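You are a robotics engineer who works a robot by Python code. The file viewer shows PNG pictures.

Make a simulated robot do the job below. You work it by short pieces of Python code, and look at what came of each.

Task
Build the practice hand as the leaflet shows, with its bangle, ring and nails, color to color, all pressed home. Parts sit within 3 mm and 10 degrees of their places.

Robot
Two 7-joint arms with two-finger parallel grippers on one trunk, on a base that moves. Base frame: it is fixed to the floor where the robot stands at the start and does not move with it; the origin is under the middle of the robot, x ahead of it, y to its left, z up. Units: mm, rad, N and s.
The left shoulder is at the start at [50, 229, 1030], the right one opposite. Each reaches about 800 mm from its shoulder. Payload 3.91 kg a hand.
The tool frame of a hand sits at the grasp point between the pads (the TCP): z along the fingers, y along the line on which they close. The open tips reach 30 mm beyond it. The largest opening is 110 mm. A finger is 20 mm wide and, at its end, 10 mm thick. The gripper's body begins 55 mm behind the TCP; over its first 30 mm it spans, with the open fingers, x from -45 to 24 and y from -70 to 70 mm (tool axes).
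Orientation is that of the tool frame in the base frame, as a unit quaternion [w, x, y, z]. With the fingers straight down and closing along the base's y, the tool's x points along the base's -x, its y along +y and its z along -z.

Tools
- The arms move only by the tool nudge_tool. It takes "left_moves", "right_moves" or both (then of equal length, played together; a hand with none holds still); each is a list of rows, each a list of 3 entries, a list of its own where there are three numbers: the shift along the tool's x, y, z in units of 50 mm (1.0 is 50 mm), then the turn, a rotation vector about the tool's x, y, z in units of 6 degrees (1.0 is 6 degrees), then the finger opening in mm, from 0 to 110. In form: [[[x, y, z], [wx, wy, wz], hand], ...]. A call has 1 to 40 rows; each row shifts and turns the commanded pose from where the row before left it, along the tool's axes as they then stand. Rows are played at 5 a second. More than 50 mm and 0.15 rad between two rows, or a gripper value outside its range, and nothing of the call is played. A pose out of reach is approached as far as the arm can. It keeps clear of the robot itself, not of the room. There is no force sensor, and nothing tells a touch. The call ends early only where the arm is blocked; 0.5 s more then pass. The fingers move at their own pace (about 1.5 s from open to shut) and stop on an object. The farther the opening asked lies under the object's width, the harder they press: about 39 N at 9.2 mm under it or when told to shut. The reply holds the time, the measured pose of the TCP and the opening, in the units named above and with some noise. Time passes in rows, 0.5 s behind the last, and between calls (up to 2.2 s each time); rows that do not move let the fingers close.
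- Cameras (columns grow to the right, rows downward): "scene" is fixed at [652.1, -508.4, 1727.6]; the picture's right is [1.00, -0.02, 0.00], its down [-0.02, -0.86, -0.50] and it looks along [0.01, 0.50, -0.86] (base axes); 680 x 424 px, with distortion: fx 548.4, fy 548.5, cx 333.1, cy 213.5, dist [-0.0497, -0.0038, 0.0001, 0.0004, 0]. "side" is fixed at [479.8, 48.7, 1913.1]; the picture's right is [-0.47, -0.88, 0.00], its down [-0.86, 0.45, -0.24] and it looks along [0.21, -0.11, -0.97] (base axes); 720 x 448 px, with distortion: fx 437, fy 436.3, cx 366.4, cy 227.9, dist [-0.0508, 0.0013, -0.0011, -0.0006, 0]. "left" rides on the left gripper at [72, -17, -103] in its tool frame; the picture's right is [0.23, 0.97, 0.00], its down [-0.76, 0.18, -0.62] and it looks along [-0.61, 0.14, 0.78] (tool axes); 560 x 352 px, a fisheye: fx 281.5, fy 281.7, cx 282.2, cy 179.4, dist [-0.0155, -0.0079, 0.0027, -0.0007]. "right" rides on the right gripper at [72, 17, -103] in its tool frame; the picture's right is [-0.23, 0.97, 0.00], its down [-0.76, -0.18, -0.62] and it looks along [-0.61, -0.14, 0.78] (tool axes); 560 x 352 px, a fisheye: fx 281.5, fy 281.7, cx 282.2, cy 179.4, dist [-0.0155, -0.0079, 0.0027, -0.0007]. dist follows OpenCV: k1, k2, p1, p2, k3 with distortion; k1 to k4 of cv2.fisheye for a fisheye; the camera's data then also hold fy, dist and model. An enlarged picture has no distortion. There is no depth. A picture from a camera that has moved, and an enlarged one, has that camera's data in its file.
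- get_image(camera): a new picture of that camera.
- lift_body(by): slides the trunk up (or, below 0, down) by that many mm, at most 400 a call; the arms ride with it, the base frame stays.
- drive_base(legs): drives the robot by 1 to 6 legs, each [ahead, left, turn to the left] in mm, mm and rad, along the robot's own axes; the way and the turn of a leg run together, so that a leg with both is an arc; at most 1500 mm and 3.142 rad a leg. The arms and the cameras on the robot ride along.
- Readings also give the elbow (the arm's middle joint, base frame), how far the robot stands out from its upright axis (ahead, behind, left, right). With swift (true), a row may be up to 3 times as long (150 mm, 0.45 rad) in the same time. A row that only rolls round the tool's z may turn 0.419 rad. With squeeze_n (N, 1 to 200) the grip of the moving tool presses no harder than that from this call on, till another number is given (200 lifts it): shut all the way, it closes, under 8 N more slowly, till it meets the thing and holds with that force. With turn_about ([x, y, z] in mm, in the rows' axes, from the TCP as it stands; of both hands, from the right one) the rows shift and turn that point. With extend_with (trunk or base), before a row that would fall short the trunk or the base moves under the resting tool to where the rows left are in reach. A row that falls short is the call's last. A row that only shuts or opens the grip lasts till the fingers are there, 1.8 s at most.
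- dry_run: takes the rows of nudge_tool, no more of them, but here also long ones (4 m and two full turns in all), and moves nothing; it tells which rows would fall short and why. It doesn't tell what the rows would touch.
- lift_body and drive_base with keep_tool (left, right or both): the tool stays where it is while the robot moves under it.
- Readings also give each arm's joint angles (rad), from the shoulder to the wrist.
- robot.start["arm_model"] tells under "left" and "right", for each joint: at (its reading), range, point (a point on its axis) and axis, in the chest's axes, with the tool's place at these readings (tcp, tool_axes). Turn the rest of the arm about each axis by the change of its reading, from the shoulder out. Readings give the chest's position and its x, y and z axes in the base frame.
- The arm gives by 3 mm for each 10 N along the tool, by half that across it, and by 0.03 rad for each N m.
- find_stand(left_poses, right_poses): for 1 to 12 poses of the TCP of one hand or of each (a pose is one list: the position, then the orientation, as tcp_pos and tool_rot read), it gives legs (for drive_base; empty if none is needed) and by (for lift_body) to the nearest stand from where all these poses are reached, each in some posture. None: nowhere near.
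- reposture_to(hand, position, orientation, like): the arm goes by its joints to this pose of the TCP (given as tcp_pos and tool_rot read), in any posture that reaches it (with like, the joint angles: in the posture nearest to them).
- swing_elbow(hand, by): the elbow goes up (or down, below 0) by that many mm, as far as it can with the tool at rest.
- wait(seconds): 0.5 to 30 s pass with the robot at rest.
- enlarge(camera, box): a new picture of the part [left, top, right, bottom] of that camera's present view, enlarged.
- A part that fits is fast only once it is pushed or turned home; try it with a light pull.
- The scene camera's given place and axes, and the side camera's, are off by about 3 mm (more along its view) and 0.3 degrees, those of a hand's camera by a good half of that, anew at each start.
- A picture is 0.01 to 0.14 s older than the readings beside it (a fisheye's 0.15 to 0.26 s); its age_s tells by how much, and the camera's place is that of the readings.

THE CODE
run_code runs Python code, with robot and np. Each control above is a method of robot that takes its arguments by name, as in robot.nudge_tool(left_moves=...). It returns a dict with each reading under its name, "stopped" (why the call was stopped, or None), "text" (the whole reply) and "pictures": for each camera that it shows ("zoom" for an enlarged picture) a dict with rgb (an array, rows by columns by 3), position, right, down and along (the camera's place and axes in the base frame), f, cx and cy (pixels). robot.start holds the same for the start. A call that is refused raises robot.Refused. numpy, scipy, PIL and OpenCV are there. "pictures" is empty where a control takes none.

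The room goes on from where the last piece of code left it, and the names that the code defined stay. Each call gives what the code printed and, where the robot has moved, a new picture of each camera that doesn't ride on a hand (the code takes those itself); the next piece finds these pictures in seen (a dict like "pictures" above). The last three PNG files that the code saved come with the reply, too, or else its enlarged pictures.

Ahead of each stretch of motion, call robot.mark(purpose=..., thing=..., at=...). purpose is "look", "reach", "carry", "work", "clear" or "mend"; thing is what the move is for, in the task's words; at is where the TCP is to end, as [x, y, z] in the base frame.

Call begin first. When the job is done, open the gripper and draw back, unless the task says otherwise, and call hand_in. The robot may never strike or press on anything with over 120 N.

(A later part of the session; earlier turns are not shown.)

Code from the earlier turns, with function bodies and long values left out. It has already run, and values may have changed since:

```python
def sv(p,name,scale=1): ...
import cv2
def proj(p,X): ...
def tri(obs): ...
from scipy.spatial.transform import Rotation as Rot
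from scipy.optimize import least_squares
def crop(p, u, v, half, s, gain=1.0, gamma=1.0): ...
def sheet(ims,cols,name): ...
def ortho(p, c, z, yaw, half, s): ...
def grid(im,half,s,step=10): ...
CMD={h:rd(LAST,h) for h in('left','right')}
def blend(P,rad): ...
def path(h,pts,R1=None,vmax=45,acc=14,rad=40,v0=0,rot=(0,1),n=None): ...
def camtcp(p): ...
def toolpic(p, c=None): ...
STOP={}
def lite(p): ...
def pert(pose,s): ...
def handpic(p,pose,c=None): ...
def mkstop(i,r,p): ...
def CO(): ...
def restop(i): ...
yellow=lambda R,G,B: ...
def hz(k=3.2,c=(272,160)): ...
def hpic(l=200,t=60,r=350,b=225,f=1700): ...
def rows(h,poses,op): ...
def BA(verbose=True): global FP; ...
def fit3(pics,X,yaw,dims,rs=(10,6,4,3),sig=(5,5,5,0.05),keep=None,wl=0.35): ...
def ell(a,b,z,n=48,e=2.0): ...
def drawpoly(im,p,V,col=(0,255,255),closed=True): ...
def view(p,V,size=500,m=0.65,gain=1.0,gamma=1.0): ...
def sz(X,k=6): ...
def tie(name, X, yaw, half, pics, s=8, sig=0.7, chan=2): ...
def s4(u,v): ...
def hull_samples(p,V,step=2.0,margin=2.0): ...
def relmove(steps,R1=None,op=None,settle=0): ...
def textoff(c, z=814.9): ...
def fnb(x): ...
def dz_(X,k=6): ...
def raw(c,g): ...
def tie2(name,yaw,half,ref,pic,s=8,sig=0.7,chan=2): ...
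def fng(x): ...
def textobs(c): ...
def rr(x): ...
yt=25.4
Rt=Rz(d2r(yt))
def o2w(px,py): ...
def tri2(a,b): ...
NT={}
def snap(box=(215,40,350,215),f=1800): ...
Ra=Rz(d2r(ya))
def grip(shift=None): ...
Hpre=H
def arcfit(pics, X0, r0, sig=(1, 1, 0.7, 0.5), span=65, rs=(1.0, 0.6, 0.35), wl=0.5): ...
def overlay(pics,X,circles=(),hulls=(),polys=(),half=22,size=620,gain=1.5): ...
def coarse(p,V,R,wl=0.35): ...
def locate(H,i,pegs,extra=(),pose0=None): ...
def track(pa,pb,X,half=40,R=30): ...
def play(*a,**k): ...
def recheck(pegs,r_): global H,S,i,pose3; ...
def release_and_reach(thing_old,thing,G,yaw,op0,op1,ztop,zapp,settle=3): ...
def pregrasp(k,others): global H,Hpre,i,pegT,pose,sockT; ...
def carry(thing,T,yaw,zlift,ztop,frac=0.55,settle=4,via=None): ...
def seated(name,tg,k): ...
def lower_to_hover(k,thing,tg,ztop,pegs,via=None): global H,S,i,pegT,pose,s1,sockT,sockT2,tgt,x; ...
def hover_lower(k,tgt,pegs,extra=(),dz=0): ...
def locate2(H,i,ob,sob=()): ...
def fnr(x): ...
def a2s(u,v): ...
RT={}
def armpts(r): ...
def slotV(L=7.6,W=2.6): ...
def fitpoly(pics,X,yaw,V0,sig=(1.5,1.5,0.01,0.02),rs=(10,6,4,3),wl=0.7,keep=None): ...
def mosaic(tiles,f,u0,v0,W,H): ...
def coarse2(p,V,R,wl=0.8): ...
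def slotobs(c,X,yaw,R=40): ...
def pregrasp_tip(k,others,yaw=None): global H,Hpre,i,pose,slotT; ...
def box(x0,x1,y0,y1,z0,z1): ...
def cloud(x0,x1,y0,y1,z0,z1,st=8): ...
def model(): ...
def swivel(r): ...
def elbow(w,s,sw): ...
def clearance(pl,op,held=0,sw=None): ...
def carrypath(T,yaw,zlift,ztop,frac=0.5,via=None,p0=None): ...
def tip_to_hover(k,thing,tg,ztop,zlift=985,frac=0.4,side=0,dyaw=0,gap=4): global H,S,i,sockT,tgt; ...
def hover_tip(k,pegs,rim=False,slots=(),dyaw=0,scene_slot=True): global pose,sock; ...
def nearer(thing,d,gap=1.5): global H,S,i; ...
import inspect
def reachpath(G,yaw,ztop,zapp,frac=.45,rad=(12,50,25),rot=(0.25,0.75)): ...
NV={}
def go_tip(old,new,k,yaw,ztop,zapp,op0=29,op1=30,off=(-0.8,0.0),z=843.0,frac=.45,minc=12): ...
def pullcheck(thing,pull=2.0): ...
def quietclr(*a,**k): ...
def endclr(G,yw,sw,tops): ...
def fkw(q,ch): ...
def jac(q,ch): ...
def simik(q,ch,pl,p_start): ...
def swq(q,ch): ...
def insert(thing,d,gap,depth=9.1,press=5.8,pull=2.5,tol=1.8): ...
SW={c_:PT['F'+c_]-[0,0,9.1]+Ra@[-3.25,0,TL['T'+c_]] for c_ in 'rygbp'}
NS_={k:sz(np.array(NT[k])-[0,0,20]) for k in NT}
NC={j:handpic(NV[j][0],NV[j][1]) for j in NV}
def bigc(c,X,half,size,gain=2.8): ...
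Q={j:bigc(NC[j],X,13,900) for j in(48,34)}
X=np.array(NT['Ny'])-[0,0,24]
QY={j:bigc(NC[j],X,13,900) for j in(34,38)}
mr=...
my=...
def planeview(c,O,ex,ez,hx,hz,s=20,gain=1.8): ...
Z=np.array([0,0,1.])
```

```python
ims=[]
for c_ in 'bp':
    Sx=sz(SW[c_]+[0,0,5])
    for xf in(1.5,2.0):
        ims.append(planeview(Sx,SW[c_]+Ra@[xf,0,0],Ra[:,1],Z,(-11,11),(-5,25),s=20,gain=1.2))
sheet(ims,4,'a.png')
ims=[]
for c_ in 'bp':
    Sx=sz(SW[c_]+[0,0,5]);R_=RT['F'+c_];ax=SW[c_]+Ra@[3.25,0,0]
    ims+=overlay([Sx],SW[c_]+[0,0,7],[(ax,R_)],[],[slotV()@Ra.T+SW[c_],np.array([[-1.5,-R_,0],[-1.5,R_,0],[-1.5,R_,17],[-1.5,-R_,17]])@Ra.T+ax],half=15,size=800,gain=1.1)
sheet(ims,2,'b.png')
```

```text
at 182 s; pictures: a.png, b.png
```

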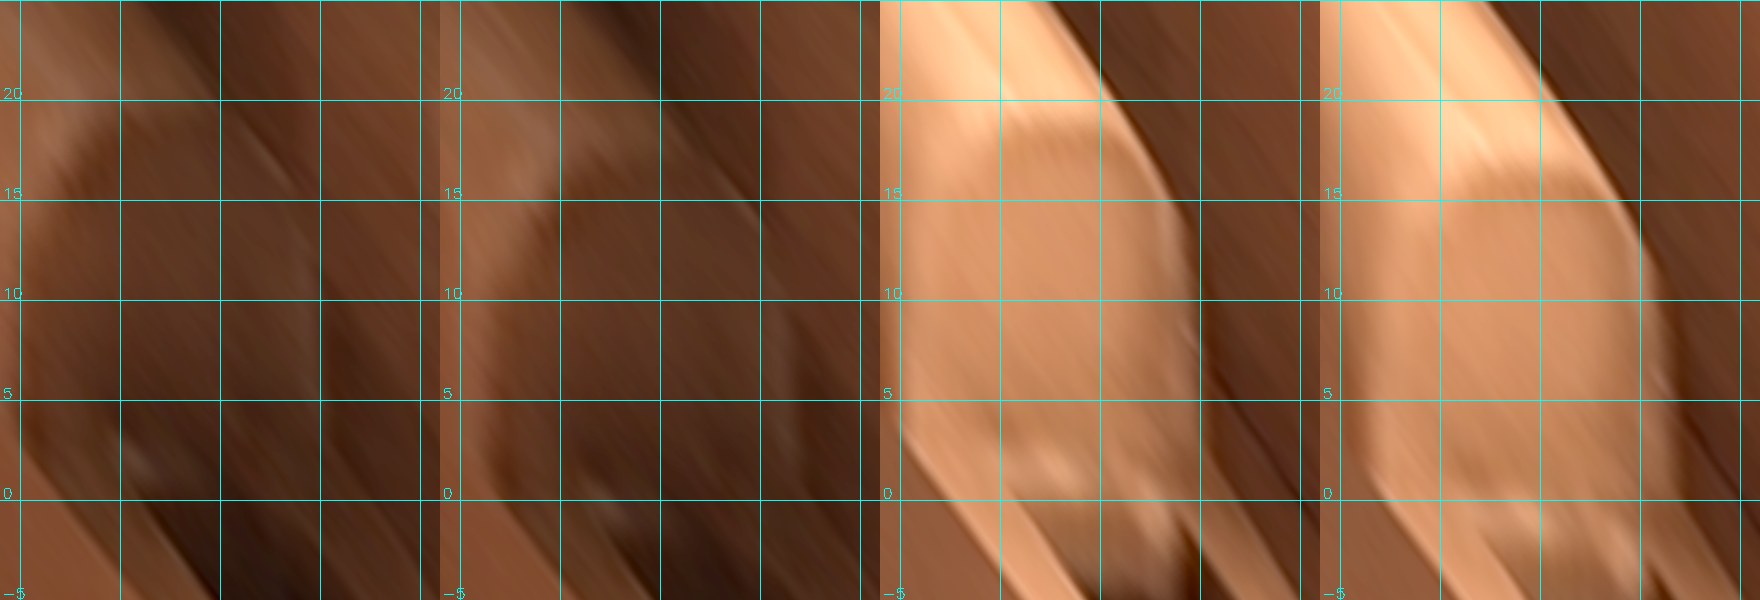

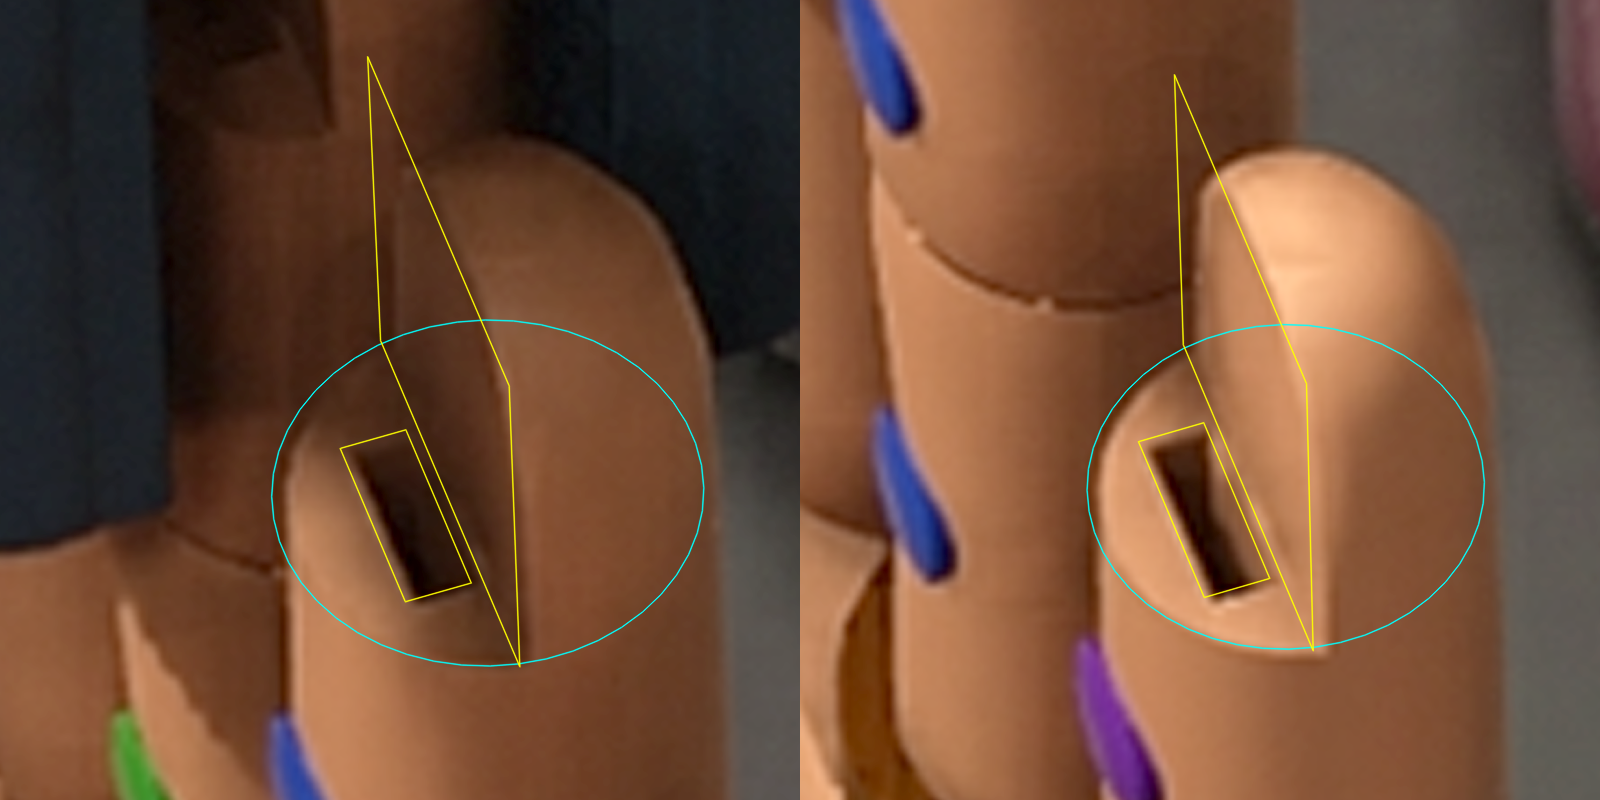

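```python
b_r=np.array([*NT['Nr'][:2],810])+Rt@[3.04,0.11,0];b_y=np.array([*NT['Ny'][:2],810])+Rt@[2.76,1.12,0]
print(Rt.T@(b_y-b_r))
mid=(b_r+b_y)/2+Rt@[-1.2,0,0]
NP={c_:mid+Rt@[0,38.0*n,0] for c_,n in zip('prygb',(-1.5,-.5,.5,1.5,2.5))};print(NP)
NW={c_:0.85*RT['F'+c_] for c_ in 'prygb'}
OUT=np.array([(0.16,31.0),(.56,27.9),(.87,22.7),(1.0,17.1),(.99,7.3),(.87,2.2),(.56,0.3),(.16,0)])
def nailV(c_,inner=False,out=None):
    o=OUT if out is None else out;w=NW[c_];P=np.vstack([o,(o*[-1,1])[::-1]])
    return np.c_[-1.45+2.4*P[:,0]**2+(0.95 if inner else 0),P[:,0]*w,P[:,1]]
def tabV(L=6.0,t=1.0,w=3.0): return np.array([[x,y,z] for x in(-t,t) for y in(-w,w) for z in(-L,2.2)])
ims=[]
for c_,js in(('p',(48,34)),('r',(48,34)),('y',(34,38)),('g',(38,44)),('b',(44,42))):
    X=NP[c_];ims+=overlay([NC[j] for j in js]+[NS_['N'+c_]],X+[0,0,15],[],[],[nailV(c_)@Rt.T+X,nailV(c_,True)@Rt.T+X],half=16,size=380,gain=2.6)
sheet([ims[3*a+b] for b in range(3) for a in range(5)],5,'a.png')
```

```text
[ 0.072 38.114  0.   ]
{'p': array([ 715.616, -243.477,  810.   ]), 'r': array([ 699.316, -209.15 ,  810.   ]), 'y': array([ 683.017, -174.823,  810.   ]), 'g': array([ 666.717, -140.497,  810.   ]), 'b': array([ 650.418, -106.17 ,  810.   ])}
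at 182 s; pictures: a.png
```

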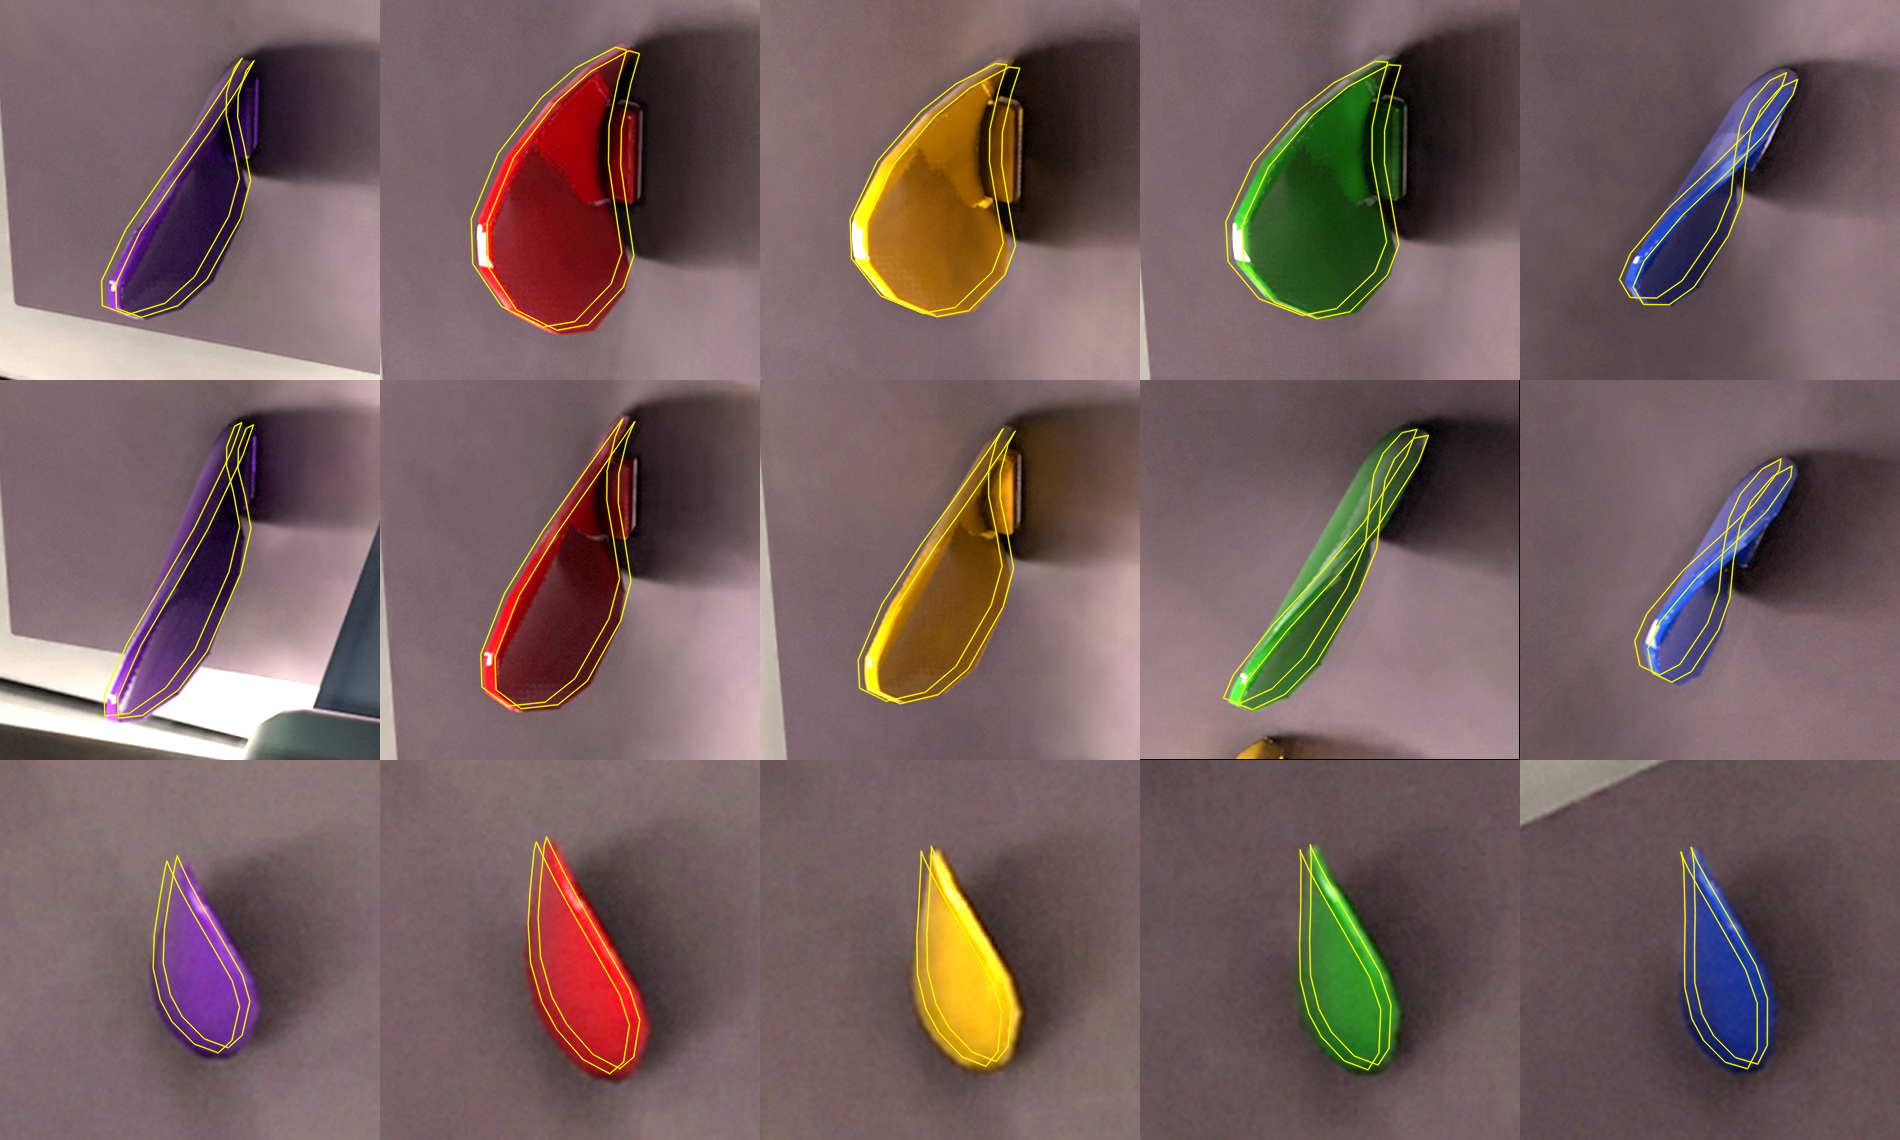

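```python
def go_nail(old,new,c_,ztop,zapp,op0,op1=15,off=(-0.9,-0.2),z=860.5,frac=.35,sw=0.0,minc=15,rad=(12,50,25),go=True):
    G=np.array([*(NP[c_]+Rt@[0.25,0,0])[:2],z])-[off[0],off[1],0]
    pl=reachpath(G,yt,ztop,zapp,frac,rad);o=clearance(pl,op0,sw=sw)
    print(' '.join(str(np.round(p).astype(int).tolist()) for p,R in pl))
    if not go: return
    assert min(o[k_][0] for k_ in('camera','body','forearm','elbow','upper'))>minc
    p0,R0=CMD['left'];robot.mark(purpose='clear',thing=old,at=list(map(float,p0)));play([(p0,R0)],op0,quiet=True)
    robot.mark(purpose='reach',thing=new,at=list(map(float,G)))
    return play(pl+[pl[-1]]*4,[op0 if j<5 else op1 for j in range(len(pl)+4)])
go_nail('green fingertip','red nail','r',1092,935,28,go=False)
r=go_nail('green fingertip','red nail','r',1092,935,28);print(swivel(r))
H,i=snap((215,40,350,225));c=handpic(H,STOP[i]);Sn=sz(NP['r']+[0,0,15])
sheet(overlay([c,Sn],NP['r']+[0,0,15],[],[],[nailV('r')@Rt.T+NP['r'],nailV('r',True)@Rt.T+NP['r']],half=20,size=800,gain=2.6),2,'a.png');sv(H,'b.png')
```

```text
clearance {'camera': (89, [681, -130, 1004]), 'body': (49, [636, 53, 1045]), 'fingers': (3, [636, 53, 1045]), 'forearm': (54, [700, -209, 860]), 'upper': (61, [700, -209, 860]), 'elbow': (37, [700, -209, 860])}
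[636, 53, 1049] [636, 53, 1064] [637, 51, 1088] [644, 20, 1089] [654, -19, 1083] [662, -54, 1068] [670, -85, 1043] [677, -115, 1017] [685, -145, 991] [692, -175, 965] [699, -202, 937] [700, -209, 905] [700, -209, 881] [700, -209, 866] [700, -209, 860]
clearance {'camera': (89, [681, -130, 1004]), 'body': (49, [636, 53, 1045]), 'fingers': (3, [636, 53, 1045]), 'forearm': (54, [700, -209, 860]), 'upper': (61, [700, -209, 860]), 'elbow': (37, [700, -209, 860])}
[636, 53, 1049] [636, 53, 1064] [637, 51, 1088] [644, 20, 1089] [654, -19, 1083] [662, -54, 1068] [670, -85, 1043] [677, -115, 1017] [685, -145, 991] [692, -175, 965] [699, -202, 937] [700, -209, 905] [700, -209, 881] [700, -209, 866] [700, -209, 860]
t 186.2 cmd [ 700.44 -208.84  860.5 ] meas-cmd [-0.74  1.34 -1.9 ] rot [2.1 3.4 0.3] open 15.5 stop None
0.22759811282552997
stop 52 true-cmd [-0.8   0.61 -2.31] yaw 25.39 tilt [-2.9  1.1]
at 186 s; pictures: scene, side, a.png, b.png
```

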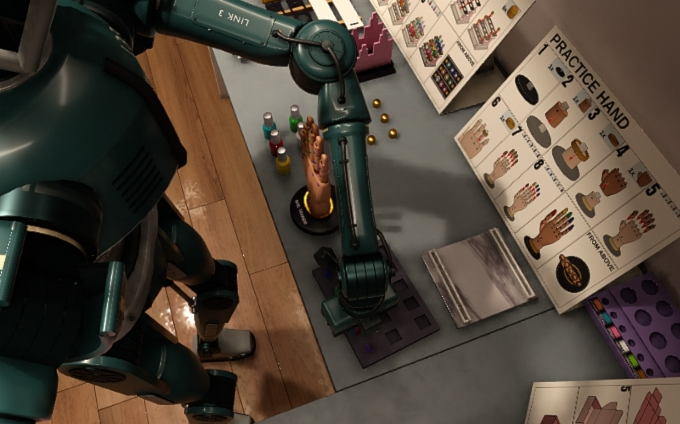

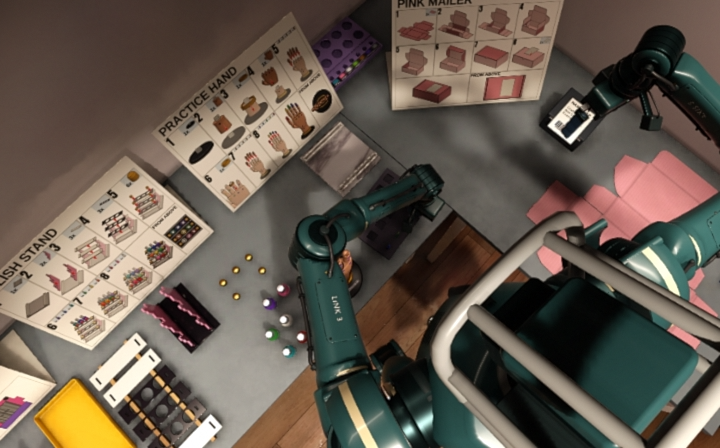

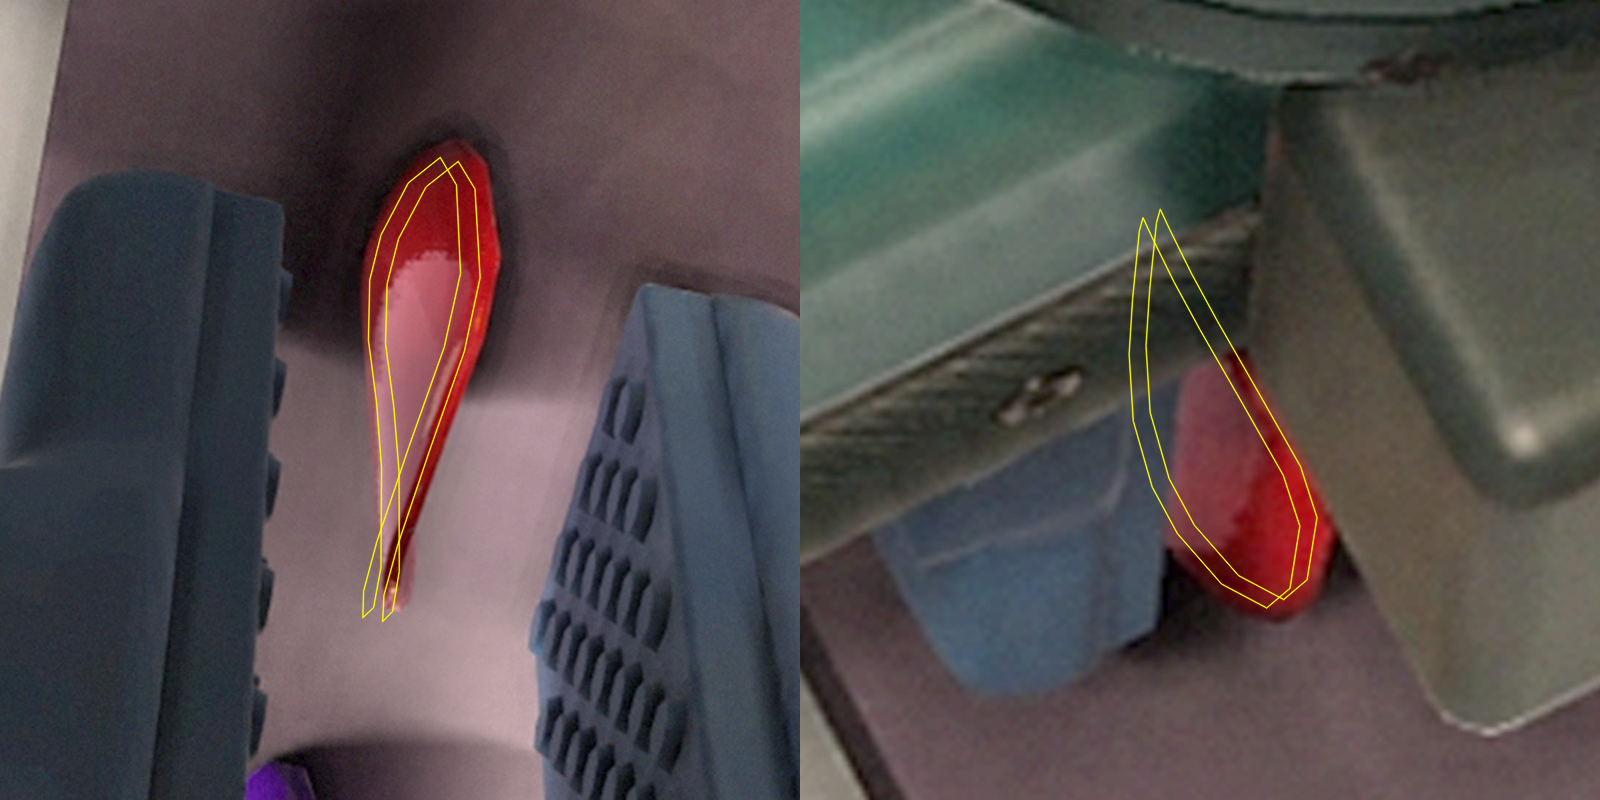

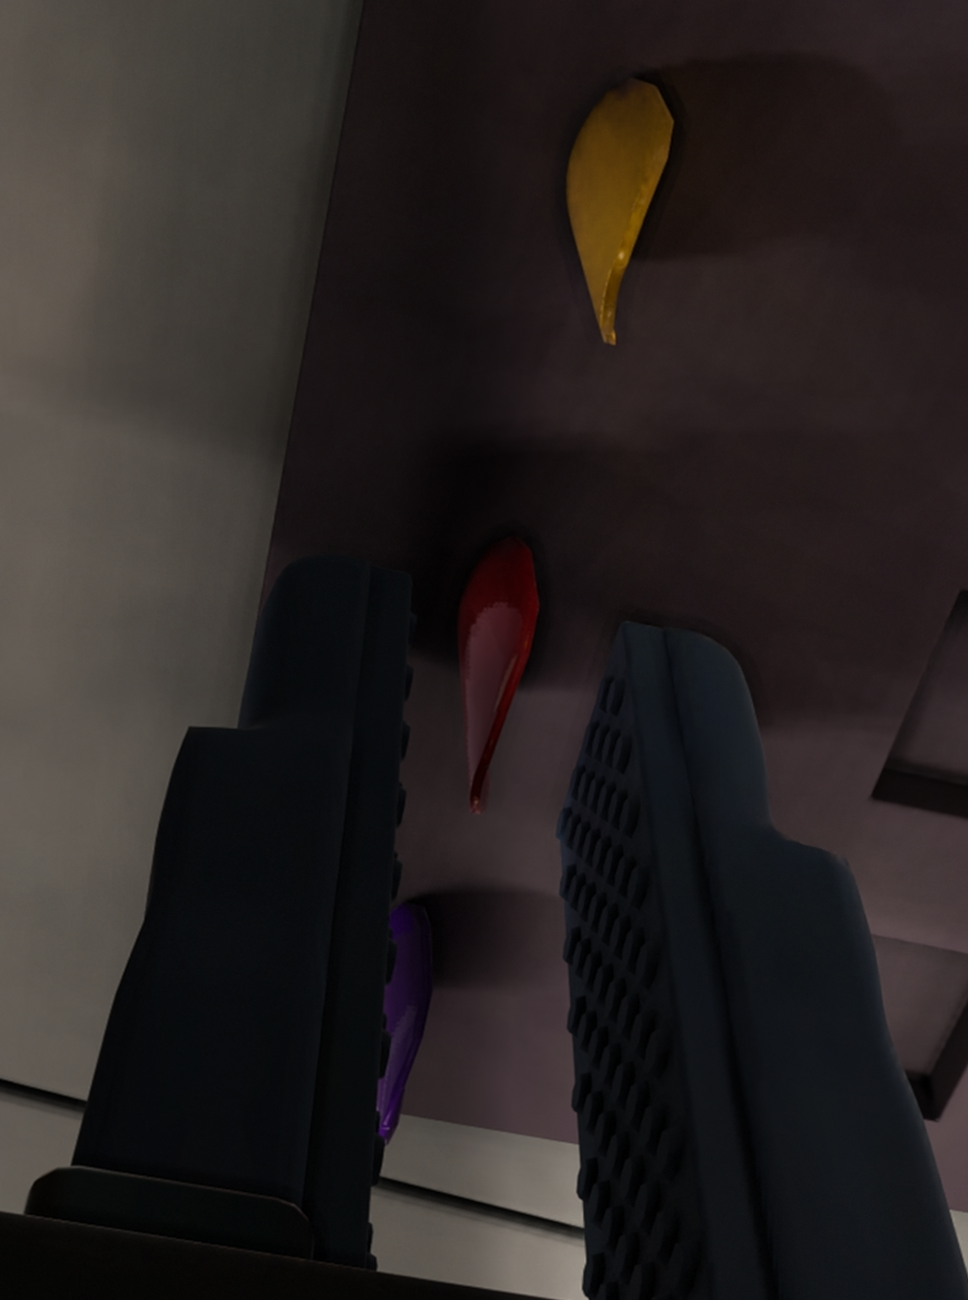

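```python
from scipy import ndimage as ndi
# shape: rows (frac half width, z), sagitta, thickness, x0, lengthwise offsets
SH0=np.concatenate([[.16,.56,.87,1.0,.99,.9,.6],[31,27.9,22.7,17.1,7.3,2.2,0],[2.4,0.95],np.zeros(7)])
def nailmesh(c_,sh,ny=17,sub=5):
    f,z,(s,t),kx=sh[:7],sh[7:14],sh[14:16],sh[16:23];u=np.linspace(0,6,6*sub+1);F=np.interp(u,range(7),f);Zz=np.interp(u,range(7),z);K=np.interp(u,range(7),kx)
    v=np.linspace(-1,1,ny);y=F[:,None]*v[None];X=-1.45+s*y**2+K[:,None]
    O=np.stack([X,y*NW[c_],np.repeat(Zz[:,None],ny,1)],-1);return np.stack([O,O+[t,0,0]])
def meshmask(uv,shape,ss=2):
    m=np.zeros((shape[0]*ss,shape[1]*ss),np.uint8);U=((uv+.5)*ss-.5)*16
    qs=[]
    for a in(0,1): qs.append(np.stack([U[a,:-1,:-1],U[a,1:,:-1],U[a,1:,1:],U[a,:-1,1:]],2).reshape(-1,4,2))
    for sl in((slice(None),0),(slice(None),-1),(0,slice(None)),(-1,slice(None))):
        A,B=U[0][sl],U[1][sl];qs.append(np.stack([A[:-1],A[1:],B[1:],B[:-1]],1))
    for q in np.round(np.concatenate(qs)).astype(np.int32): cv2.fillConvexPoly(m,q,1,8,4)
    return m
def feat(rgb,c_):
    a=cv2.GaussianBlur(np.asarray(rgb).astype(np.float32),(0,0),1.0);R,G,B=a[...,0],a[...,1],a[...,2];n=R+G+B+25
    return {'r':(R-.5*G-.5*B),'y':(.5*R+.5*G-B),'g':(G-.5*R-.5*B),'b':(B-.5*R-.5*G),'p':(B-G)}[c_]/n
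def nailedges(q,c_,M,r,valid=None,thr=0.004):
    # q: picture crop; M: world mesh; returns indices, target points, normals
    uv=proj(q,M.reshape(-1,3));h,w=q['rgb'].shape[:2];m=meshmask(uv.reshape(*M.shape[:3],2),(h,w))
    dt=cv2.distanceTransform(m,cv2.DIST_L2,3)/2;g=cv2.GaussianBlur(m.astype(np.float32),(0,0),4);gy,gx=np.gradient(g)
    ins=(uv[:,0]>r+2)&(uv[:,0]<w-r-3)&(uv[:,1]>r+2)&(uv[:,1]<h-r-3);co=((uv[:,::-1]+.5)*2-.5).T
    on=np.where(ins&(ndi.map_coordinates(dt,co,order=1)<1.0))[0];n=-np.c_[ndi.map_coordinates(gx,co[:,on],order=1),ndi.map_coordinates(gy,co[:,on],order=1)];n/=np.linalg.norm(n,axis=1)[:,None]+1e-9
    Fm=q.get('F');Fm=feat(q['rgb'],c_) if Fm is None else Fm;q['F']=Fm
    ts=np.arange(-r,r+.01,.5);P=uv[on,None]+ts[None,:,None]*n[:,None];val=ndi.map_coordinates(Fm,[P[...,1],P[...,0]],order=1);gr=-np.gradient(val,axis=1)*2
    gr=ndi.gaussian_filter1d(gr,1.5,axis=1);j=gr.argmax(1);ok=(gr.max(1)>thr)&(j>0)&(j<len(ts)-1);T=uv[on]+ts[j][:,None]*n
    if valid is not None: ok&=valid(q,T,M.reshape(-1,3)[on])
    return on[ok],T[ok],n[ok]
def ncrop(c,X,half=22,ppm=12):
    sc=c['f']/np.linalg.norm(np.array(c['position'])-X);return crop(c,*proj(c,X),half*sc,ppm/sc)
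def place(M,X,R,x): return M@(Rot.from_rotvec(np.radians(x[3:6])).as_matrix().T)@R.T+X+R@x[:3]
def shownail(q,c_,M,E=None,gain=2.4,k=2):
    im=cv2.resize(np.clip(255*(q['rgb']/255.*gain)**.75,0,255).astype(np.uint8),None,fx=k,fy=k,interpolation=cv2.INTER_CUBIC)
    m=meshmask(proj(q,M.reshape(-1,3)).reshape(*M.shape[:3],2),q['rgb'].shape[:2],k);cs,_=cv2.findContours(m,cv2.RETR_EXTERNAL,cv2.CHAIN_APPROX_NONE);cv2.drawContours(im,cs,-1,(0,255,255),1)
    if E is not None:
        for t in E[1]: cv2.circle(im,tuple(np.round((t+.5)*k-.5).astype(int)),1,(255,255,255),-1)
    return im
c52=handpic(H,STOP[i]);H52=H;i52=i
VW=[('r',NC[48]),('r',NC[34]),('r',c52),('y',NC[34]),('y',NC[38]),('y',c52),('g',NC[38]),('g',NC[44]),('b',NC[44]),('b',NC[42])]
QS=[ncrop(c,NP[c_]+[0,0,15],20) for c_,c in VW];cs_='rygb'
def unpack(x): return x[:23],x[23:23+24].reshape(4,6),x[47:].reshape(-1,2)
def meshes(x):
    sh,ps,of=unpack(x);return {c_:place(nailmesh(c_,SH0+sh),NP[c_],Rt,ps[n]) for n,c_ in enumerate(cs_)},of
x=np.zeros(47+2*len(VW));sig=np.concatenate([[.06]*3,[.03],[.06]*3,[.7]*6,[.2],[.5,.2],[.25]*7,np.tile([.3,.3,.1,.7,1.5,2.],4),[6.]*(2*len(VW))])
for r_ in(16,10,6,4,4):
    Ms,of=meshes(x);Es=[]
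    for n,((c_,_),q) in enumerate(zip(VW,QS)):
        q2=dict(q);q2['cx']=q['cx']+of[n,0];q2['cy']=q['cy']+of[n,1];Es.append(nailedges(q2,c_,Ms[c_],r_));q['F']=q2['F']
    def rr(x):
        Ms,of=meshes(x);return np.concatenate([x/sig]+[(((proj(q,Ms[c_].reshape(-1,3)[E[0]])+of[n]-E[1])*E[2]).sum(1))/2.5 for n,((c_,_),q,E) in enumerate(zip(VW,QS,Es))])
    s_=least_squares(rr,x,loss='soft_l1',f_scale=1.0,max_nfev=8);x=s_.x;print(r_,np.sqrt(np.mean(s_.fun[len(x):]**2))*2.5/12)
sh,ps,of=unpack(x);print(np.round(SH0+sh,2));print(np.round(ps,2));print(np.round(of/12,2));Ms,of=meshes(x)
sheet([shownail({**q,'cx':q['cx']+of[n,0],'cy':q['cy']+of[n,1]},c_,Ms[c_],Es[n],k=1) for n,((c_,_),q) in enumerate(zip(VW,QS))],4,'a.png')
```

```text
16 0.33545443250967727
10 0.2058699669041846
6 0.1358072307168383
4 0.10516669470209199
4 0.09157513131542988
[ 0.16  0.52  0.86  0.99  0.99  0.89  0.18 31.74 29.2  23.33 17.54  7.09  2.97 -2.18  3.1   1.    0.18  0.29  0.01 -0.16 -0.47 -0.67  0.05]
[[-0.02 -0.04 -0.02 -0.99  0.84 -0.63]
 [-0.15  0.35  0.05 -0.59  0.9  -1.06]
 [-0.03 -0.08 -0.03 -0.91  0.93 -1.07]
 [-0.1   0.26  0.   -0.02  0.82 -0.73]]
[[-0.09  0.39]
 [-0.34  0.07]
 [ 0.15 -1.1 ]
 [-0.21  0.59]
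 [ 0.09 -0.07]
 [ 0.05 -0.79]
 [-0.02 -0.04]
 [-0.14 -0.5 ]
 [-0.1  -0.42]
 [ 0.17 -0.08]]
at 186 s; pictures: a.png
```

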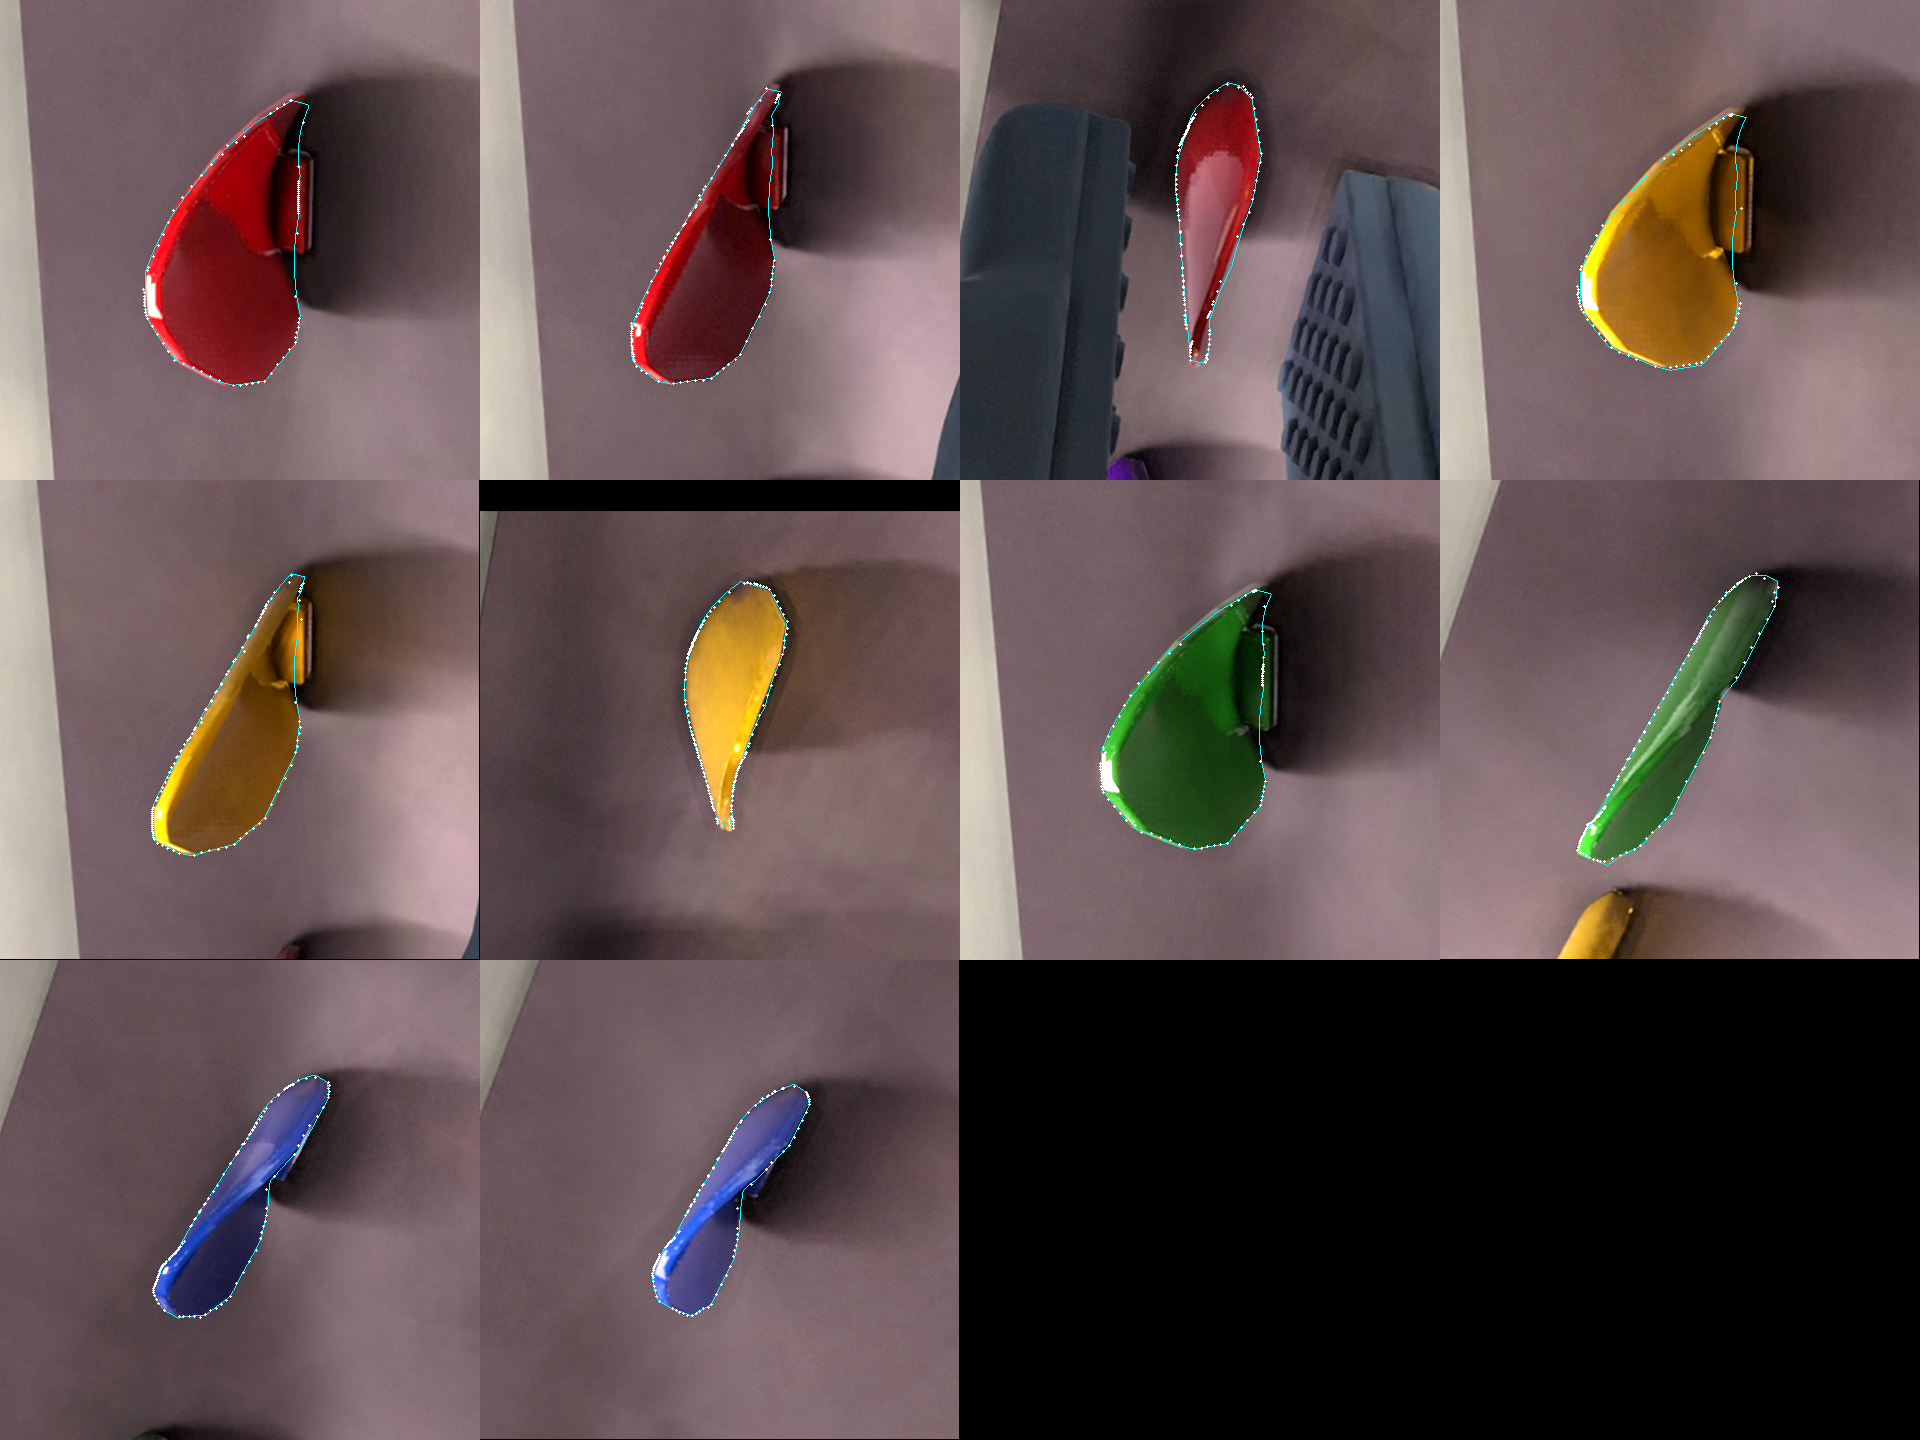

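```python
SHN=SH0+sh;PSN={c_:ps[n] for n,c_ in enumerate(cs_)};PSN['p']=ps.mean(0)*[1,0,1,1,1,1]
# common part of the fitted poses belongs to the shape
PSM=np.array([-0.07,0,0,0,0.87,0])
def nailM(c_): return place(nailmesh(c_,SHN),np.zeros(3),np.eye(3),PSM)
def pregrasp_nail(cs,H,i):
    x=np.zeros(6);Ms={c_:nailM(c_)@Rt.T+NP[c_] for c_ in cs};c0=handpic(H,STOP[i]);qs={c_:ncrop(c0,NP[c_]+[0,0,15],20) for c_ in cs}
    def cam(q,x): return handpic(q,pert(STOP[i],x))
    for r_ in(20,12,6,4):
        Es={}
        for c_ in cs: q=cam(qs[c_],x);Es[c_]=nailedges(q,c_,Ms[c_],r_);qs[c_]['F']=q['F']
        def rr(x): return np.concatenate([x/[.9,.9,.5,2,2,2]]+[((proj(cam(qs[c_],x),Ms[c_].reshape(-1,3)[E[0]])-E[1])*E[2]).sum(1)/8 for c_,E in Es.items()])
        x=least_squares(rr,x,loss='soft_l1',f_scale=.5,max_nfev=8).x
    pose=pert(STOP[i],x);nT=pose[1].T@(NP[cs[0]]-pose[0]);print('fix',np.round(x,2),'tab in tool',np.round(nT,2),'true-cmd',np.round(pose[0]-CMD['left'][0],2))
    sheet([shownail(cam(qs[c_],x),c_,Ms[c_],Es[c_]) for c_ in cs],2,'a.png');return pose,nT
pose,nT=pregrasp_nail('ry',H52,i52)
```

```text
fix [ 0.46 -0.87  0.31  0.09 -0.25 -1.75] tab in tool [ 0.18 -0.64 48.5 ] true-cmd [-0.34 -0.26 -2.  ]
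at 186 s; pictures: a.png
```

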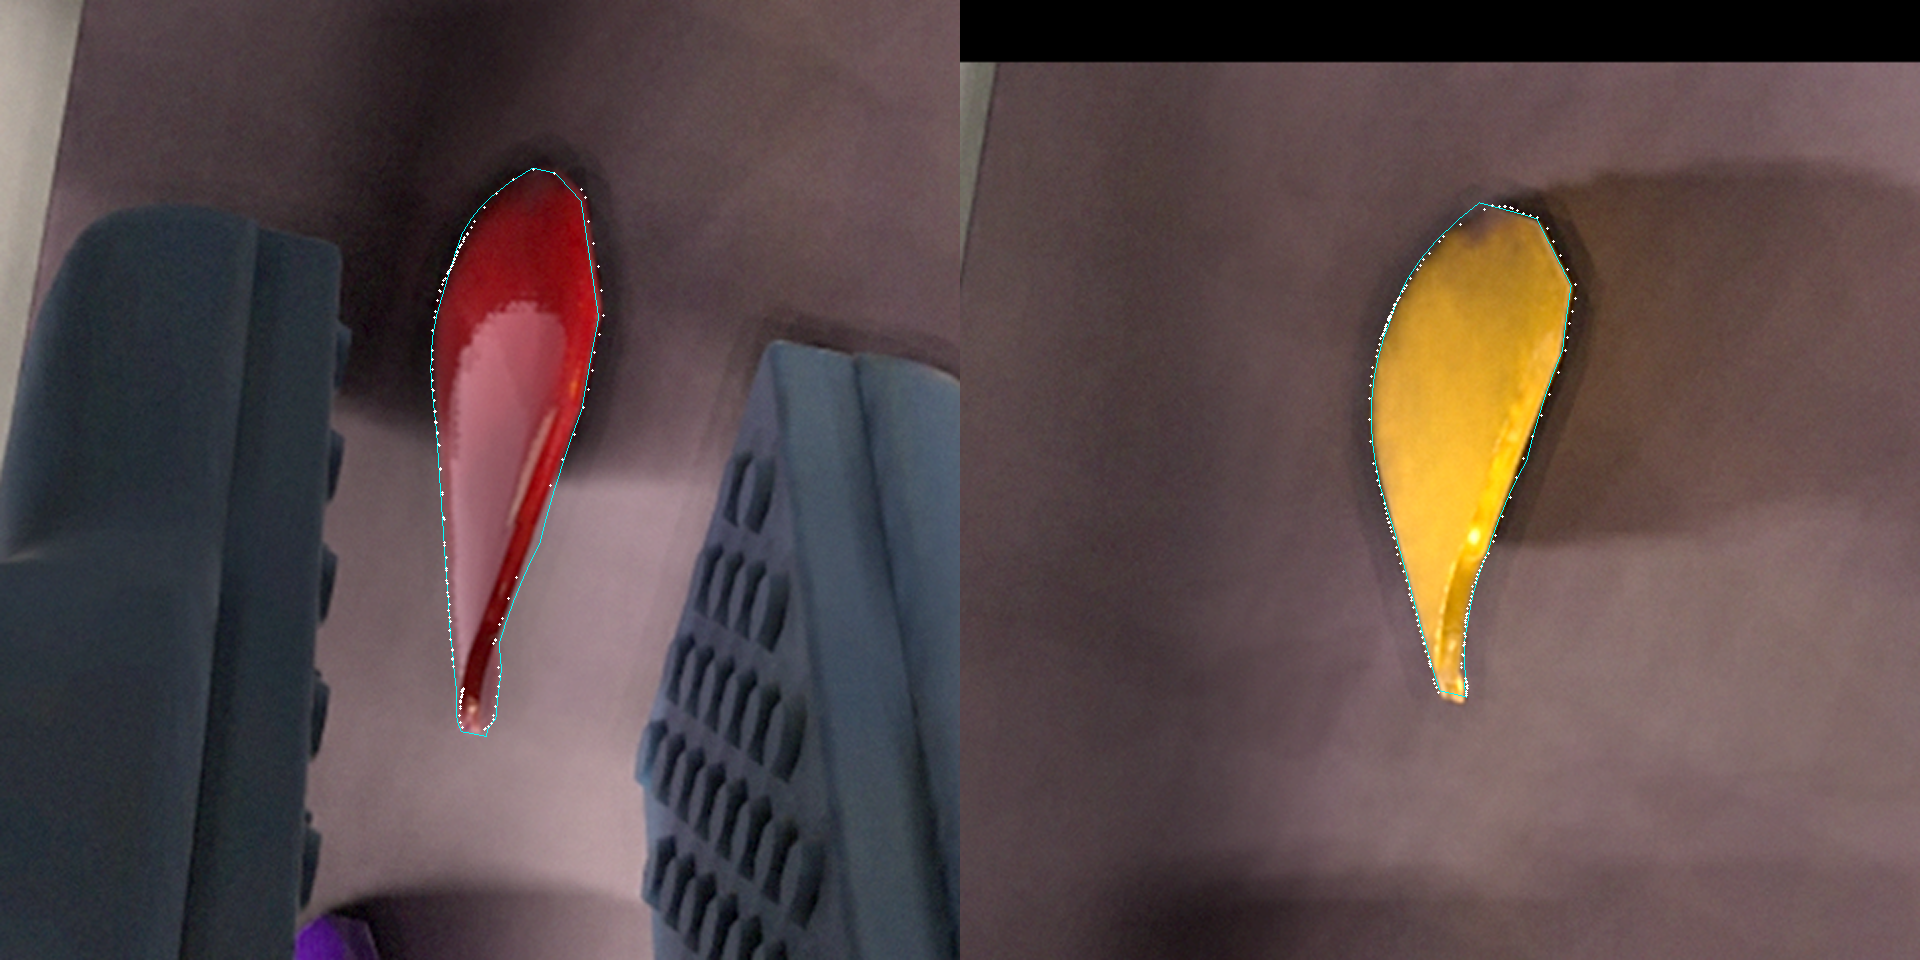

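```python
robot.mark(purpose='reach',thing='red nail',at=list(map(float,CMD['left'][0])))
pose0=pose;nT0=nT;r=grip()
H,i=snap((215,40,350,225));c=handpic(H,STOP[i])
qa=ncrop(handpic(H52,pose0),NP['r']+[0,0,15],20);qb=ncrop(handpic(H,pose0),NP['r']+[0,0,15],20)
M=nailM('r')@Rt.T+NP['r']
sheet([shownail(qa,'r',M),shownail(qb,'r',M)],2,'a.png');sv(H,'b.png')
```

```text
t 186.9 cmd [ 700.44 -208.84  860.5 ] meas-cmd [-0.04 -0.06  0.1 ] rot [0.4 4.5 0.3] open 1.9 stop None
stop 53 true-cmd [-0.54  0.11 -0.11] yaw 25.39 tilt [-4.4  0.3]
at 187 s; pictures: scene, side, a.png, b.png
```

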